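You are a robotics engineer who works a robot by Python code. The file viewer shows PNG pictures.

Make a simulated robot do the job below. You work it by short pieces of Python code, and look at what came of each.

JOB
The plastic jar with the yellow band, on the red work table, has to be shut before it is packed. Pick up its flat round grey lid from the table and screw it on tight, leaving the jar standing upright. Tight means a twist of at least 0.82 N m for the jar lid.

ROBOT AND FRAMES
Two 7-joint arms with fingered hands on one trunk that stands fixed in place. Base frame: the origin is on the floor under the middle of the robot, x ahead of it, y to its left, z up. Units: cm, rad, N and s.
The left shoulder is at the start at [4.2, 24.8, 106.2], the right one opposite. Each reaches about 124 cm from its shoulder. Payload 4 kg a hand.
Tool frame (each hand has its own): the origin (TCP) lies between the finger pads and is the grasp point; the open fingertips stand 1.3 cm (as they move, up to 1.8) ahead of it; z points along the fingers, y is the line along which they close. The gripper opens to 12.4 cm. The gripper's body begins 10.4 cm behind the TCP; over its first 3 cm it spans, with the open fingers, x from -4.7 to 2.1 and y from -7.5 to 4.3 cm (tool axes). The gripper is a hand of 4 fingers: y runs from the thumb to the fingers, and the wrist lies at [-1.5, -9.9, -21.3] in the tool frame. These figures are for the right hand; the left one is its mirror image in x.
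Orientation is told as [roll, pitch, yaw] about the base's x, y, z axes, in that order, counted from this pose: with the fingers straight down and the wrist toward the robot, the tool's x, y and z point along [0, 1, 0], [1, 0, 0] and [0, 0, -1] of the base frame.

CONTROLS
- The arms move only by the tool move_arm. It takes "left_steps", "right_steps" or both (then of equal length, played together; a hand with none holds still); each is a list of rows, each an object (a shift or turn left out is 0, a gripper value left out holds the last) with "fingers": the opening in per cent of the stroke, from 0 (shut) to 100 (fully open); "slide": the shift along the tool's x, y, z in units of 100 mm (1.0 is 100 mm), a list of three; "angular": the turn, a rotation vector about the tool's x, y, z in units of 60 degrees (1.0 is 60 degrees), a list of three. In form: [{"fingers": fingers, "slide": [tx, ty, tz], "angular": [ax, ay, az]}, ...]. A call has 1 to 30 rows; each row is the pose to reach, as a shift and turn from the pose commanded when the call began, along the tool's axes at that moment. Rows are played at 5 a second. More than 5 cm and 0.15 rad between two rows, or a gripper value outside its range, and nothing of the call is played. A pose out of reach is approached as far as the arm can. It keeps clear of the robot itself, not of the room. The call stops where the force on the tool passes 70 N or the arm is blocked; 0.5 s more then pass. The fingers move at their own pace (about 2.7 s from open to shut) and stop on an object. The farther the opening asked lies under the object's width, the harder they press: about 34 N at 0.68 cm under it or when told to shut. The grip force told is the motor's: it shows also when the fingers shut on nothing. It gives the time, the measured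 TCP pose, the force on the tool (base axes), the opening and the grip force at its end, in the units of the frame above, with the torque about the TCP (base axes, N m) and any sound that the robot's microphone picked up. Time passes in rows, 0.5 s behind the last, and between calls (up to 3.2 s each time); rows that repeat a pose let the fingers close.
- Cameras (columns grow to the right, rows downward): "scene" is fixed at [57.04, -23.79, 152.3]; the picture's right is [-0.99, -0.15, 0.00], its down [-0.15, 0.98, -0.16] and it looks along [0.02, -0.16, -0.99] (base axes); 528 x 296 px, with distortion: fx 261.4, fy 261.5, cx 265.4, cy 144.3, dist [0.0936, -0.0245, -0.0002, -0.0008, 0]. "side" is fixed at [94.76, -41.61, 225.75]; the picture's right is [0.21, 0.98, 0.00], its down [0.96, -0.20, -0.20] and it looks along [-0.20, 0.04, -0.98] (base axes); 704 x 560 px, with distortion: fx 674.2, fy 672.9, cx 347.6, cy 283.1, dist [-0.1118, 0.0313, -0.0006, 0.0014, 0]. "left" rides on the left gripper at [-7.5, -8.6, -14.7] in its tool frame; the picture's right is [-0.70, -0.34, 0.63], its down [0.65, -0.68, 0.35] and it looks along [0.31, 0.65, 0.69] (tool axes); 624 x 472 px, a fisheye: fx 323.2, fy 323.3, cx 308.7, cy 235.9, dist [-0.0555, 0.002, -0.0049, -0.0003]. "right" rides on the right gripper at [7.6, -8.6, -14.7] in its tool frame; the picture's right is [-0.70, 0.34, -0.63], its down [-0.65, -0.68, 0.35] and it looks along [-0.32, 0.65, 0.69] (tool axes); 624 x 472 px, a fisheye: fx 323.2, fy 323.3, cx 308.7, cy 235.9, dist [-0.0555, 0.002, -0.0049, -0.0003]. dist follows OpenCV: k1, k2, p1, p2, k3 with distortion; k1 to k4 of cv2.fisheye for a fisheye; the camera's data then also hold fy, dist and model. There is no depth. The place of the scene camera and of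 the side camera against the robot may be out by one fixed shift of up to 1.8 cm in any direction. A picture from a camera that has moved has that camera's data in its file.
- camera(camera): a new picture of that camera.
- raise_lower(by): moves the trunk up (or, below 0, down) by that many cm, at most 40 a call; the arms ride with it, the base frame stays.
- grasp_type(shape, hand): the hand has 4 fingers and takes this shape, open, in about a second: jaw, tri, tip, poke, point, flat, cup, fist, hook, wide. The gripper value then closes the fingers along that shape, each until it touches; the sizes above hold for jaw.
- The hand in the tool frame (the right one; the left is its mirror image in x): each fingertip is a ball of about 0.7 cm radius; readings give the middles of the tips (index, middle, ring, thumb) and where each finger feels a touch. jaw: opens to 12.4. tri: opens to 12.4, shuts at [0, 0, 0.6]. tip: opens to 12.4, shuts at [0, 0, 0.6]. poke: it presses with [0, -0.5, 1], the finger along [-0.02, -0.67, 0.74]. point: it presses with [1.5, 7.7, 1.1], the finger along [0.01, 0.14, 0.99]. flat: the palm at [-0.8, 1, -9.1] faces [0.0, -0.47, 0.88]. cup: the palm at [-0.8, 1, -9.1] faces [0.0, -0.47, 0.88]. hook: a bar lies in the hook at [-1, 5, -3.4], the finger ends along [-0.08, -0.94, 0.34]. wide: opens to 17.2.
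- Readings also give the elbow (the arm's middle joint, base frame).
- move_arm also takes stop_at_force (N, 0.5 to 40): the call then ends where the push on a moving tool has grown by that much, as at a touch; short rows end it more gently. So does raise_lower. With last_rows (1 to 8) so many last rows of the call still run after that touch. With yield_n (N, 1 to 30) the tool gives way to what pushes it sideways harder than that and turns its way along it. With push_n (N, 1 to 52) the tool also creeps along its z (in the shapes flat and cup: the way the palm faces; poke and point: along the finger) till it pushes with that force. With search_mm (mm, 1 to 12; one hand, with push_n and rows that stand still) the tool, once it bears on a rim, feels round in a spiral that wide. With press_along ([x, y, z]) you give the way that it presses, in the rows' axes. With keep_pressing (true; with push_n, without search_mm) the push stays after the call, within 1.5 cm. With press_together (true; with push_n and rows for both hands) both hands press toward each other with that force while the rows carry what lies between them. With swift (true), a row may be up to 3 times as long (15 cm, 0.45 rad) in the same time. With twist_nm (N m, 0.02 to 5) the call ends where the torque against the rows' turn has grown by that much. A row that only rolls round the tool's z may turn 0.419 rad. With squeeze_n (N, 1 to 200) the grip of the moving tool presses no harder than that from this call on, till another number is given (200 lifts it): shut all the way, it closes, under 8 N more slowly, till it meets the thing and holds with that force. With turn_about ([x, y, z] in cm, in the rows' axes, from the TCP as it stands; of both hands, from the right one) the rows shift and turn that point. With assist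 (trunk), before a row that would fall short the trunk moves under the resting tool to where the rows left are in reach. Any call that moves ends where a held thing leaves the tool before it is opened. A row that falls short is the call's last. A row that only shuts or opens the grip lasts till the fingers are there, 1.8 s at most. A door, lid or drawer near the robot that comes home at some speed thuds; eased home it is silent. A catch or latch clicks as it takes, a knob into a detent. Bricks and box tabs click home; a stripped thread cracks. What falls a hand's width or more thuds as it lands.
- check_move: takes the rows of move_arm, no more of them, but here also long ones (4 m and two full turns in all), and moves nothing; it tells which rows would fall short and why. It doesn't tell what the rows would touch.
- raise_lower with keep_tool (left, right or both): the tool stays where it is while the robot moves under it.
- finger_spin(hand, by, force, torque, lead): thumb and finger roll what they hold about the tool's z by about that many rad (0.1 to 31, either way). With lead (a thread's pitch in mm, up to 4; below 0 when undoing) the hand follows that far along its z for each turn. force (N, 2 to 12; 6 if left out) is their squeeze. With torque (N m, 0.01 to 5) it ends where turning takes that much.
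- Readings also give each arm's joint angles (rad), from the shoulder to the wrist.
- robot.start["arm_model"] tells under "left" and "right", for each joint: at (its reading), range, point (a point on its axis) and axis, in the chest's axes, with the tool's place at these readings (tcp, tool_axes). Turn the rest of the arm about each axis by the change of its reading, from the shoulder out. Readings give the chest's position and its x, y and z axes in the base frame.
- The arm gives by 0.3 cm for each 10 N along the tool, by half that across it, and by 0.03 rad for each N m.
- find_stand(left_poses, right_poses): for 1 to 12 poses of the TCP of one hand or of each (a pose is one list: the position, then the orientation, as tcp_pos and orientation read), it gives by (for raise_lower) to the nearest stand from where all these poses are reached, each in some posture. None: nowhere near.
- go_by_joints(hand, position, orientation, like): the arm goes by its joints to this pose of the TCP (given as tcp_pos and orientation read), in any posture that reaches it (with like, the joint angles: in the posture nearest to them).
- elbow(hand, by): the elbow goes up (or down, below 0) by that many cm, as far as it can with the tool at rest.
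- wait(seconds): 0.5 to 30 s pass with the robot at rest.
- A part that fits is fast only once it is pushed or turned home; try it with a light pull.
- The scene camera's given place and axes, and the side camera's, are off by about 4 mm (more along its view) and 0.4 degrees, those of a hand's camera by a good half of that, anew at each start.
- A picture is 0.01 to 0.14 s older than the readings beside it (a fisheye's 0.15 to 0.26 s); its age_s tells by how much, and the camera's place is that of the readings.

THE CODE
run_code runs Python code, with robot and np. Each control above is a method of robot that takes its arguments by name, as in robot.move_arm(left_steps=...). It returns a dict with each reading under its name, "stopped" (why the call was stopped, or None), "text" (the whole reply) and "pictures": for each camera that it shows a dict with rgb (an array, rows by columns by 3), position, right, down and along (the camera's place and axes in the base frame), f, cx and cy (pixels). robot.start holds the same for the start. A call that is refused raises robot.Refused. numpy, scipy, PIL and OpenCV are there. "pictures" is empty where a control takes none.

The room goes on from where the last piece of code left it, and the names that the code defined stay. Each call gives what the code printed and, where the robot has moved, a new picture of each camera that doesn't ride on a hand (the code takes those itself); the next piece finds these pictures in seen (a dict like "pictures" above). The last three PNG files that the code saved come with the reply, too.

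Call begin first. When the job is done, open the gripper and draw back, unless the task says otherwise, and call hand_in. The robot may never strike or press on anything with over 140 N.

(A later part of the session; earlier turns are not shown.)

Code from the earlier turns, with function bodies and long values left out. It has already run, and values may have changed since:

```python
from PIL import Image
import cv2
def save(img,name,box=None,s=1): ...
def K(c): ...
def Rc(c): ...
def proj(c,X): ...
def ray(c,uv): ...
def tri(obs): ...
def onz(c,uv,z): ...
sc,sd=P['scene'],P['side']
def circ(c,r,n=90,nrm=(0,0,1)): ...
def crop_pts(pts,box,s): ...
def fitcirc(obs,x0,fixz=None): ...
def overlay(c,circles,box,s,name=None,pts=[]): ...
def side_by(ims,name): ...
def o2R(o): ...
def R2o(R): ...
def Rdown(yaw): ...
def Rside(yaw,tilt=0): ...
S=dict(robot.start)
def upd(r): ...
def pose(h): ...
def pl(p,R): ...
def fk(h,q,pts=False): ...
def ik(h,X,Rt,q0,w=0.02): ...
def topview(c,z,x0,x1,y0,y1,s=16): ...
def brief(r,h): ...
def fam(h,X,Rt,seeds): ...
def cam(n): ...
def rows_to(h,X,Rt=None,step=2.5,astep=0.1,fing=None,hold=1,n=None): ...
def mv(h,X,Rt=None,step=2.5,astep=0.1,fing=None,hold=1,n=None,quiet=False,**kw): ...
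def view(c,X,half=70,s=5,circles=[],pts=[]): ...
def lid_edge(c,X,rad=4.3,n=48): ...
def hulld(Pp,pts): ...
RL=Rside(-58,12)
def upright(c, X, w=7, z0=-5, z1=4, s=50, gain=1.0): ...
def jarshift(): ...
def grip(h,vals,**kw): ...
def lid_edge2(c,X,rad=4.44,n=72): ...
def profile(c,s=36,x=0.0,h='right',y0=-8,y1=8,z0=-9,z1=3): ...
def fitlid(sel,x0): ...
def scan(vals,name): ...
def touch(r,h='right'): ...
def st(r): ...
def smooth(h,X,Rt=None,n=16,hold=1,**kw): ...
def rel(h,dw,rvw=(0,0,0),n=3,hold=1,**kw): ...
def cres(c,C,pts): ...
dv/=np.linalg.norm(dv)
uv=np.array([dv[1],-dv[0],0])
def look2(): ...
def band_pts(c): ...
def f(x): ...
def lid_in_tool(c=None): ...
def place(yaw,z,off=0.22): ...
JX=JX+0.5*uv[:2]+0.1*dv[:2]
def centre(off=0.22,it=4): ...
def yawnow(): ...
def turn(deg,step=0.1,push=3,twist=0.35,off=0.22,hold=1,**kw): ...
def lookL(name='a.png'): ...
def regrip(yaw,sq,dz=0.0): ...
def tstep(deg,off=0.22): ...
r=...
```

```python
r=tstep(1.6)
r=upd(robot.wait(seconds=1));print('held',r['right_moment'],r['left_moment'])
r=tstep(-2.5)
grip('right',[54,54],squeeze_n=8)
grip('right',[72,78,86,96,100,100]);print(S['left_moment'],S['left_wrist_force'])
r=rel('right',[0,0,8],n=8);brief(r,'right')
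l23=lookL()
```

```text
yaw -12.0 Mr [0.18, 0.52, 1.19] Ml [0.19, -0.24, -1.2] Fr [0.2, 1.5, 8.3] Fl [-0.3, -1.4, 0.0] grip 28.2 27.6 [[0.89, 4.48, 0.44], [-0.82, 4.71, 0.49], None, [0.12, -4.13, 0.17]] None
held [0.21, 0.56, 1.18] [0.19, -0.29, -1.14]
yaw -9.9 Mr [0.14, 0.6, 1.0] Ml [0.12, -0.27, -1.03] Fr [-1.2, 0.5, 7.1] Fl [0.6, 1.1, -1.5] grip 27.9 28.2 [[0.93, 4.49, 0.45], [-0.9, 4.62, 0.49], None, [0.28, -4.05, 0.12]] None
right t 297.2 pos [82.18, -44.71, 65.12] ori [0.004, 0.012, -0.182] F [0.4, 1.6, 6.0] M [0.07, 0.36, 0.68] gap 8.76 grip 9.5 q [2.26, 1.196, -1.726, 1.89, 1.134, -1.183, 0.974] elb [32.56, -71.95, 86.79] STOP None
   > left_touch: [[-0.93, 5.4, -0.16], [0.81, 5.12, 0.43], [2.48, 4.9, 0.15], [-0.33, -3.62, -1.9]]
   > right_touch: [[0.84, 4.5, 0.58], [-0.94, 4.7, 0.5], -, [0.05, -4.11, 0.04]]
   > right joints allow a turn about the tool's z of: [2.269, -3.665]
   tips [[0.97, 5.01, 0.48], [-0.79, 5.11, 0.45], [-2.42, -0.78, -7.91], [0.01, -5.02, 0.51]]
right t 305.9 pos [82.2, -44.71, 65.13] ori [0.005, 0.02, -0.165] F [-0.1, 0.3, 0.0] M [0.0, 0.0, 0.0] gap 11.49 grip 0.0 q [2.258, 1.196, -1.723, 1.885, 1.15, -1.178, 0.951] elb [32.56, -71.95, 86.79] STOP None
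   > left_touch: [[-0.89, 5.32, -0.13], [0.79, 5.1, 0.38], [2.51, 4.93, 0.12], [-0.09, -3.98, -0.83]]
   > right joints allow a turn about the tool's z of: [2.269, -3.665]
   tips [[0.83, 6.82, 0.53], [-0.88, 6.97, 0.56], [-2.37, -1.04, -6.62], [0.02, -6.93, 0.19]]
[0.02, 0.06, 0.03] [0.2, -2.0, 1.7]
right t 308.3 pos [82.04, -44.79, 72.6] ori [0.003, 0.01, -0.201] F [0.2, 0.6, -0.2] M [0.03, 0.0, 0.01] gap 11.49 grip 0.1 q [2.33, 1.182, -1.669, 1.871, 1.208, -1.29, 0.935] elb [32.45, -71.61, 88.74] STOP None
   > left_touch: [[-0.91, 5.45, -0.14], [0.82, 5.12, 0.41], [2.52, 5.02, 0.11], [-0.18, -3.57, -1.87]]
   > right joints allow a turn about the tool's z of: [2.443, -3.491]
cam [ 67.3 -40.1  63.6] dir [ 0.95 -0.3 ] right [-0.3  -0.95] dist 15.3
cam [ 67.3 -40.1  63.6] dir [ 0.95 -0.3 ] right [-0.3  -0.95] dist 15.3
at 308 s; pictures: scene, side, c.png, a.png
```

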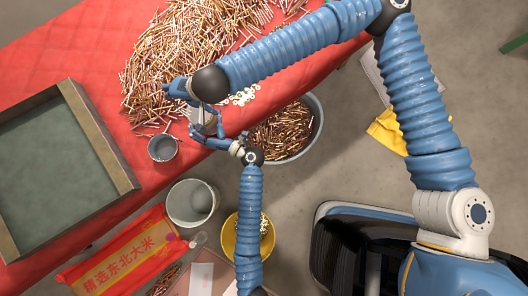

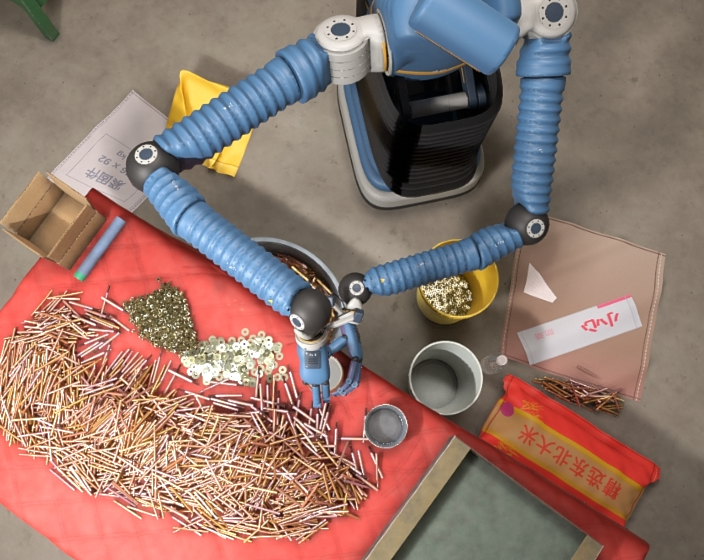

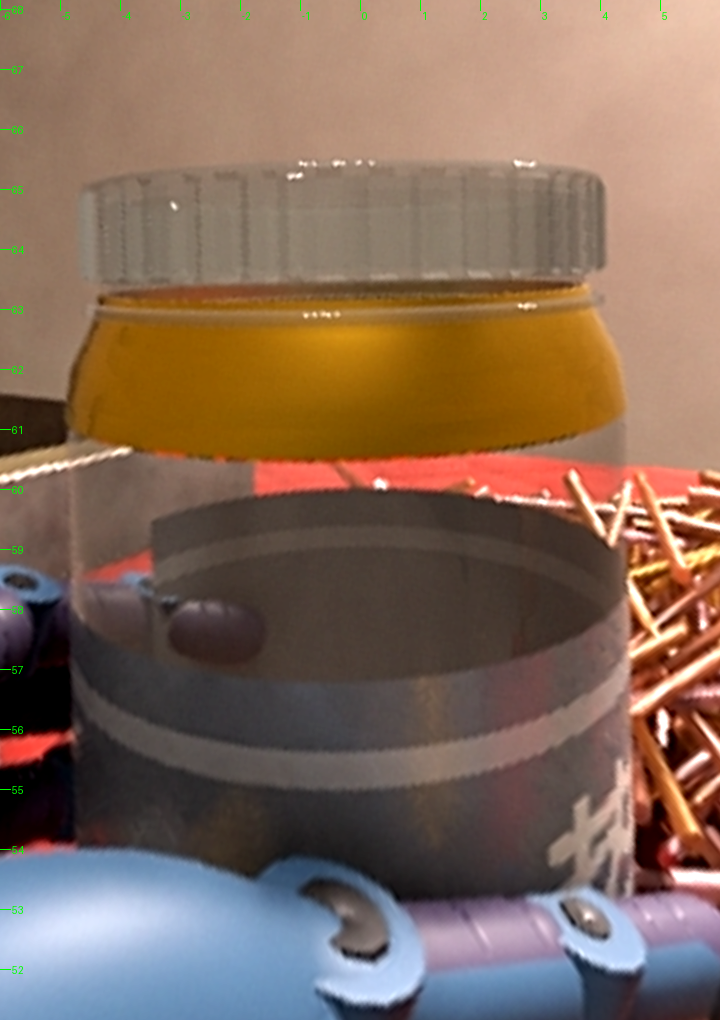

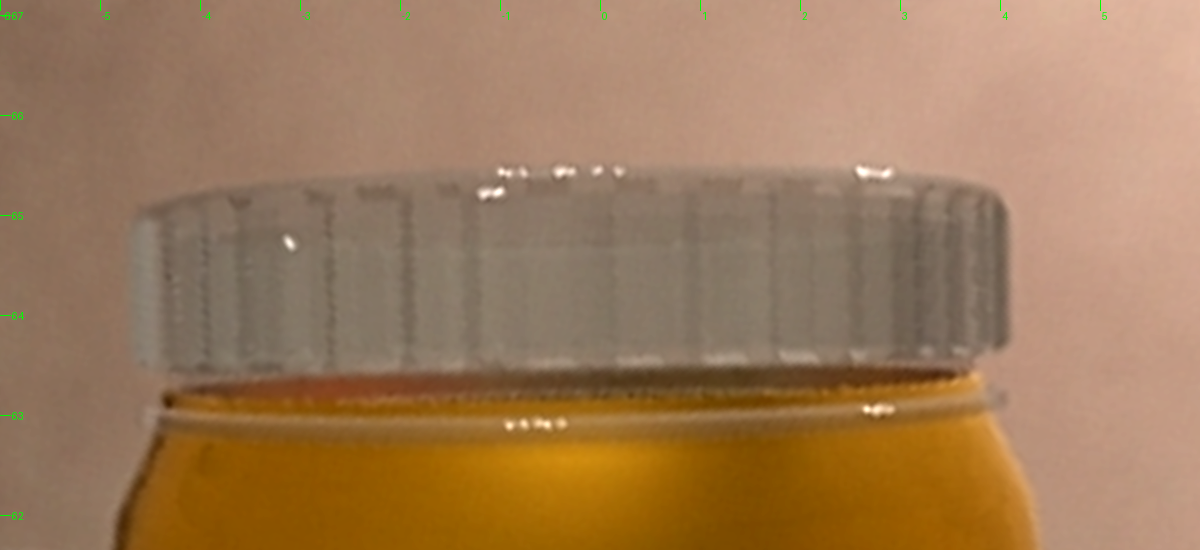

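```python
mv('right',[66,-60,78],Rdown(0),step=3)
r=rel('left',[0,0,0.6],np.radians(1.1)*dv,n=3);brief(r,'left')
r=rel('left',[1.1,2.8,0],n=6);brief(r,'left')
JX=JX+[1.1,2.8]
r=rel('left',[0,0,-1.0],n=12,stop_at_force=4);brief(r,'left')
l24=lookL()
```

```text
right t 312.7 pos [65.8, -60.06, 78.24] ori [0.003, -0.006, -0.007] F [-0.1, 0.4, 0.5] M [-0.01, 0.0, -0.02] gap 11.49 grip 0.1 q [2.361, 1.588, -1.504, 2.002, 1.447, -1.312, 0.433] elb [12.89, -76.77, 84.17] STOP None
   > left_touch: [[-0.89, 5.47, -0.16], [0.94, 5.27, 0.34], [2.52, 4.94, 0.05], [-0.3, -3.43, -2.01]]
   > right joints allow a turn about the tool's z of: [1.396, -2.269]
left t 313.9 pos [82.21, -46.11, 54.84] ori [-1.336, -0.153, 0.52] F [-0.3, -0.4, -1.3] M [0.04, 0.0, 0.01] gap 9.36 grip 28.2 q [1.524, -0.12, -1.478, 1.391, -0.428, -1.107, 2.784] elb [54.59, 14.98, 56.86] STOP None
   > left_touch: [[-0.96, 5.43, -0.16], [0.96, 5.02, 0.32], [2.61, 4.97, 0.12], [-0.13, -4.06, -0.92]]
   > left joints allow a turn about the tool's z of: [3.142, -1.571]
left t 315.7 pos [83.34, -43.25, 54.83] ori [-1.336, -0.153, 0.52] F [-0.7, 0.8, -1.2] M [0.01, 0.03, -0.01] gap 9.34 grip 28.2 q [1.538, -0.066, -1.48, 1.435, -0.414, -1.098, 2.787] elb [55.23, 17.76, 57.14] STOP None
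   > left_touch: [[-0.93, 5.49, -0.16], [0.8, 5.14, 0.32], [2.51, 4.88, 0.08], [-0.18, -3.98, -0.93]]
   > left joints allow a turn about the tool's z of: [3.491, -1.745]
left t 318.4 pos [83.26, -43.11, 54.16] ori [-1.336, -0.153, 0.52] F [1.0, 0.6, 2.4] M [0.04, -0.04, -0.04] gap 9.34 grip 27.9 q [1.527, -0.066, -1.48, 1.431, -0.422, -1.093, 2.789] elb [55.16, 17.65, 56.81] STOP stopped in row 11 (left hand): the force on the tool changed by as much as was asked; the commanded pose now lies on the row's line, as far along as the tool got
   > left_touch: [[-0.96, 5.39, -0.18], [0.83, 5.16, 0.23], [2.58, 4.88, 0.15], [-0.29, -4.04, -0.94]]
   > left joints allow a turn about the tool's z of: [3.491, -1.745]
   > stopped in row 11 (left hand): the force on the tool changed by as much as was asked; the commanded pose now lies on the row's line, as far along as the tool got
cam [ 68.1 -37.3  63.4] dir [ 0.96 -0.29] right [-0.29 -0.96] dist 15.5
cam [ 68.1 -37.3  63.4] dir [ 0.96 -0.29] right [-0.29 -0.96] dist 15.5
at 319 s; pictures: scene, side, c.png, a.png
```

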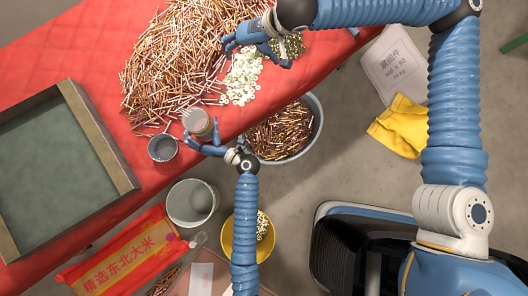

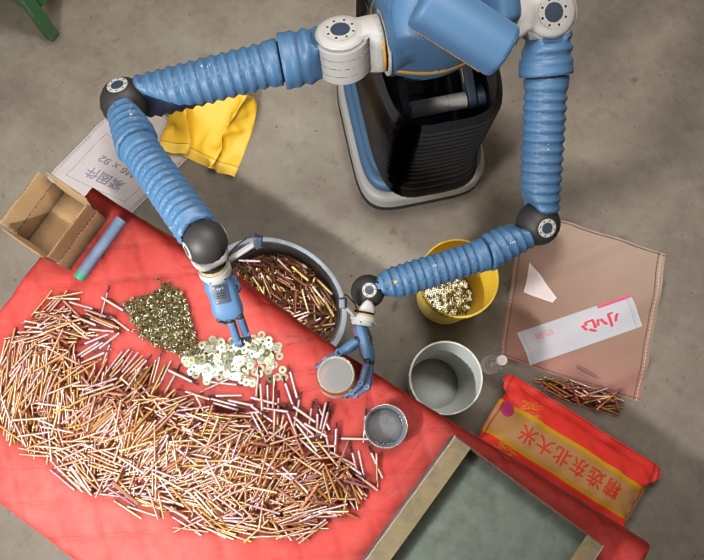

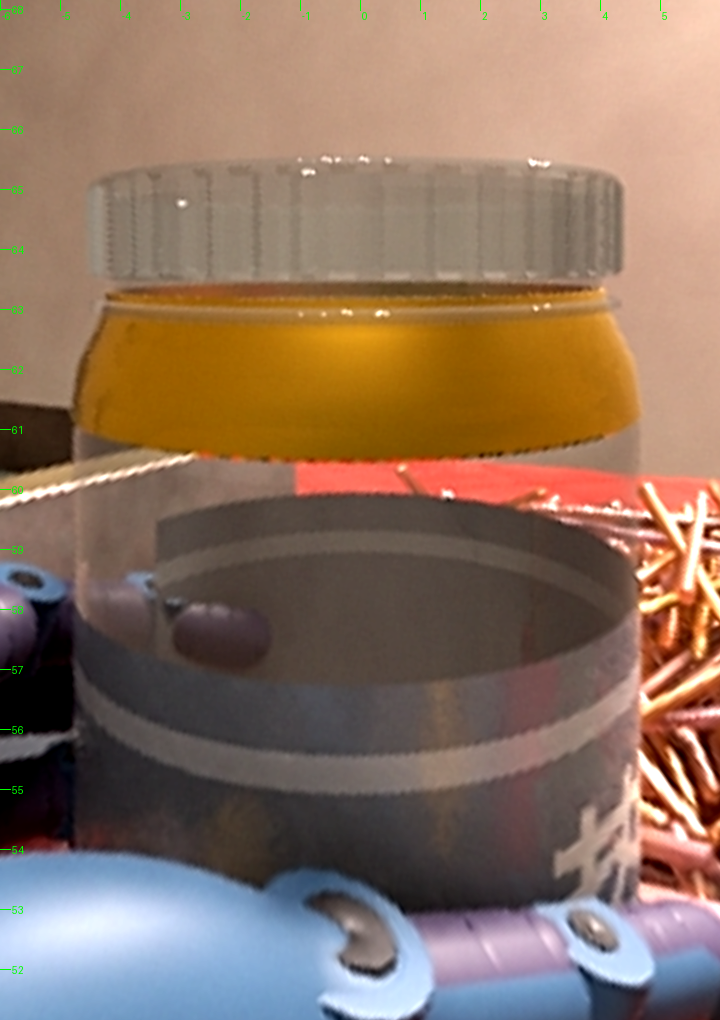

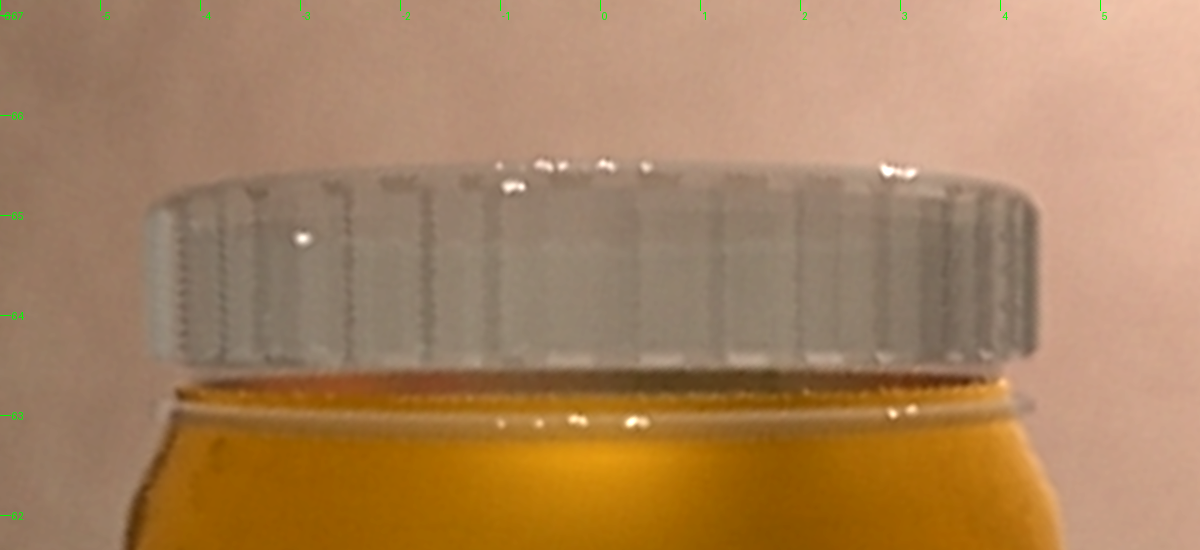

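```python
grip('left',[60,60],squeeze_n=8)
grip('left',[74,78,82,88,94,100,100,100])
c=cam('side');u=proj(c,np.r_[JX,65])[0].round().astype(int);print(u)
T0=c['rgb'][u[1]-20:u[1]+21,u[0]-20:u[0]+21].copy()
def jshift():
    c=cam('side');m=cv2.matchTemplate(c['rgb'][u[1]-50:u[1]+51,u[0]-50:u[0]+51],T0,cv2.TM_CCOEFF_NORMED);_,v,_,loc=cv2.minMaxLoc(m);return (loc[0]-30,loc[1]-30),round(v,2)
for d in (2,2,3,5):
    r=rel('left',-d*RL[:,2],n=max(3,d));sh=jshift();print(r['left_tcp_pos'],r.get('left_touch'),sh)
    if max(map(abs,sh[0]))>1: break
else:
    r=rel('left',[-5,8,5],n=6);brief(r,'left')
    upd(robot.wait(seconds=2));print(jshift())
l25=cam('left');s25=cam('side')
upright(l25,np.r_[JX,63],8,-21,5,36,1.3).save('a.png')
side_by([Image.fromarray(x['rgb']).crop((100,230,470,480)).resize((925,625),Image.LANCZOS) for x in (sd,s25)],'b.png')
```

```text
left t 321.4 pos [83.29, -43.08, 54.28] ori [-1.335, -0.153, 0.519] F [1.3, -0.4, 4.0] M [0.06, -0.01, 0.01] gap 9.2 grip 8.9 q [1.527, -0.066, -1.478, 1.431, -0.422, -1.093, 2.789] elb [55.21, 17.58, 56.71] STOP None
   > left_touch: [[-0.9, 5.22, -0.04], [0.79, 4.96, 0.34], [2.47, 4.83, 0.15], [-0.13, -4.21, -1.02]]
   > left joints allow a turn about the tool's z of: [3.491, -1.745]
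   tips [[-0.91, 5.38, 0.5], [0.79, 5.47, 0.43], [2.57, 5.3, 0.01], [-0.14, -4.78, 0.89]]
left t 330.7 pos [83.24, -43.07, 54.25] ori [-1.335, -0.153, 0.519] F [0.6, -0.2, -0.3] M [-0.01, -0.02, 0.03] gap 12.37 grip 0.0 q [1.527, -0.065, -1.478, 1.433, -0.422, -1.093, 2.789] elb [55.16, 17.77, 56.84] STOP None
   > left joints allow a turn about the tool's z of: [3.491, -1.745]
   tips [[-0.77, 6.84, 0.5], [0.86, 6.91, 0.46], [2.58, 7.02, -0.01], [-0.04, -6.91, 0.07]]
[336 374]
[82.24, -41.45, 54.66] None ((0, 0), 0.96)
[81.22, -39.93, 55.16] None ((0, 0), 0.92)
[79.75, -37.42, 55.74] None ((0, 0), 0.92)
[77.01, -33.33, 56.57] None ((0, 0), 0.91)
left t 337.9 pos [72.2, -25.12, 61.72] ori [-1.335, -0.152, 0.521] F [0.6, -0.5, 0.2] M [0.01, -0.02, 0.04] gap 12.37 grip 0.1 q [1.459, 0.274, -1.395, 2.04, -0.363, -1.307, 2.601] elb [52.72, 35.27, 54.89] STOP None
   > left joints allow a turn about the tool's z of: [5.061, -1.745]
((0, 0), 0.91)
cam [ 57.1 -19.4  71.1] dir [ 0.76 -0.66] right [-0.66 -0.76] dist 34.2
at 340 s; pictures: scene, side, a.png, b.png
```

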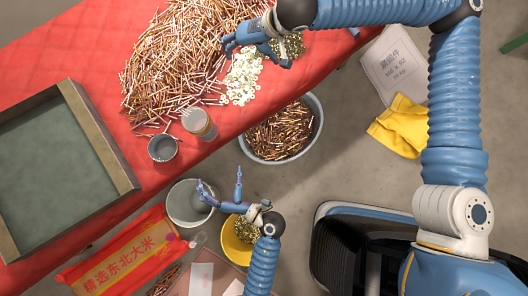

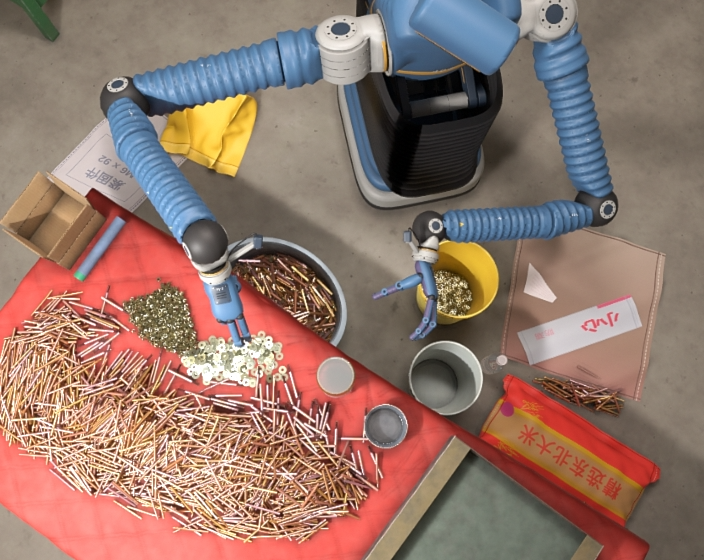

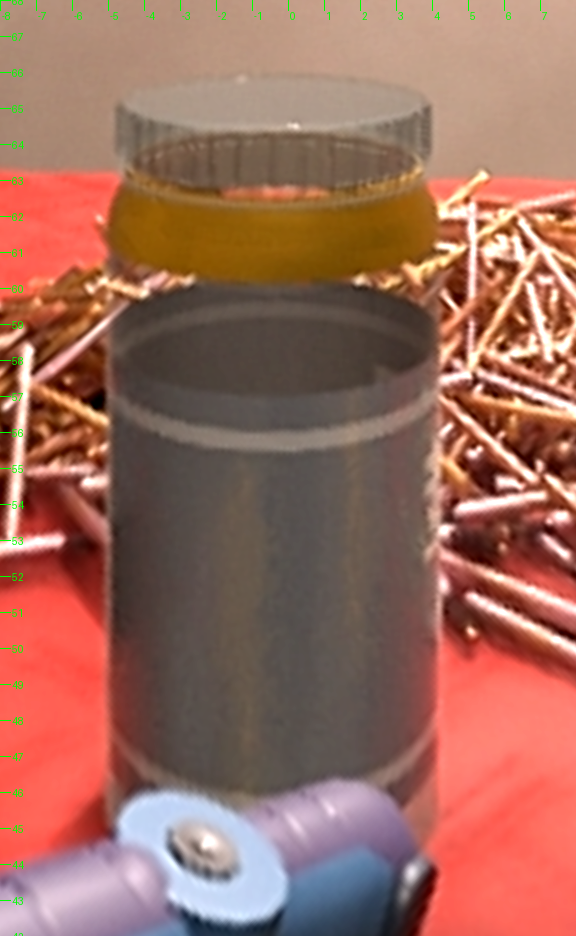

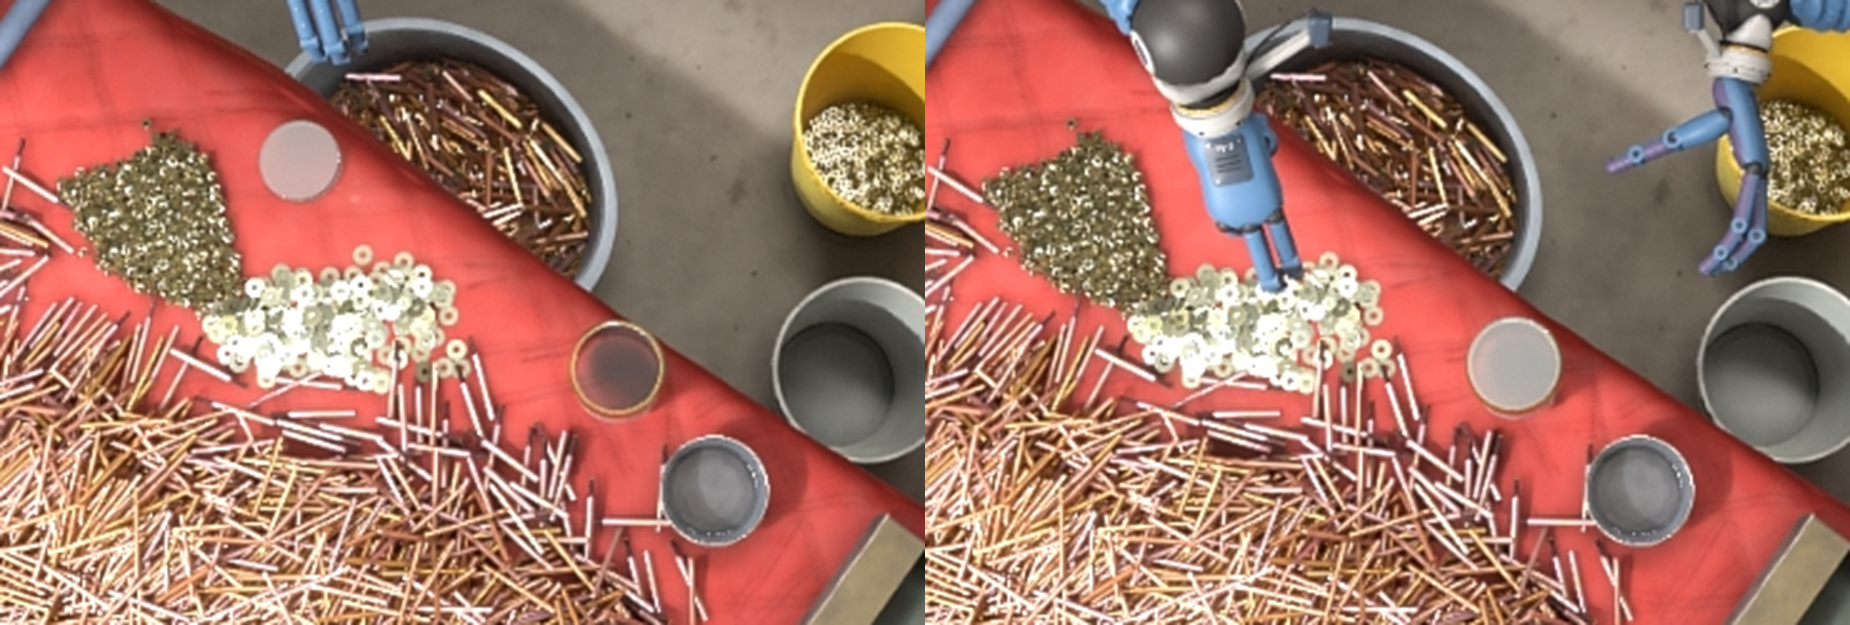

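Request:
hand_in()

```text
Handed in.
```

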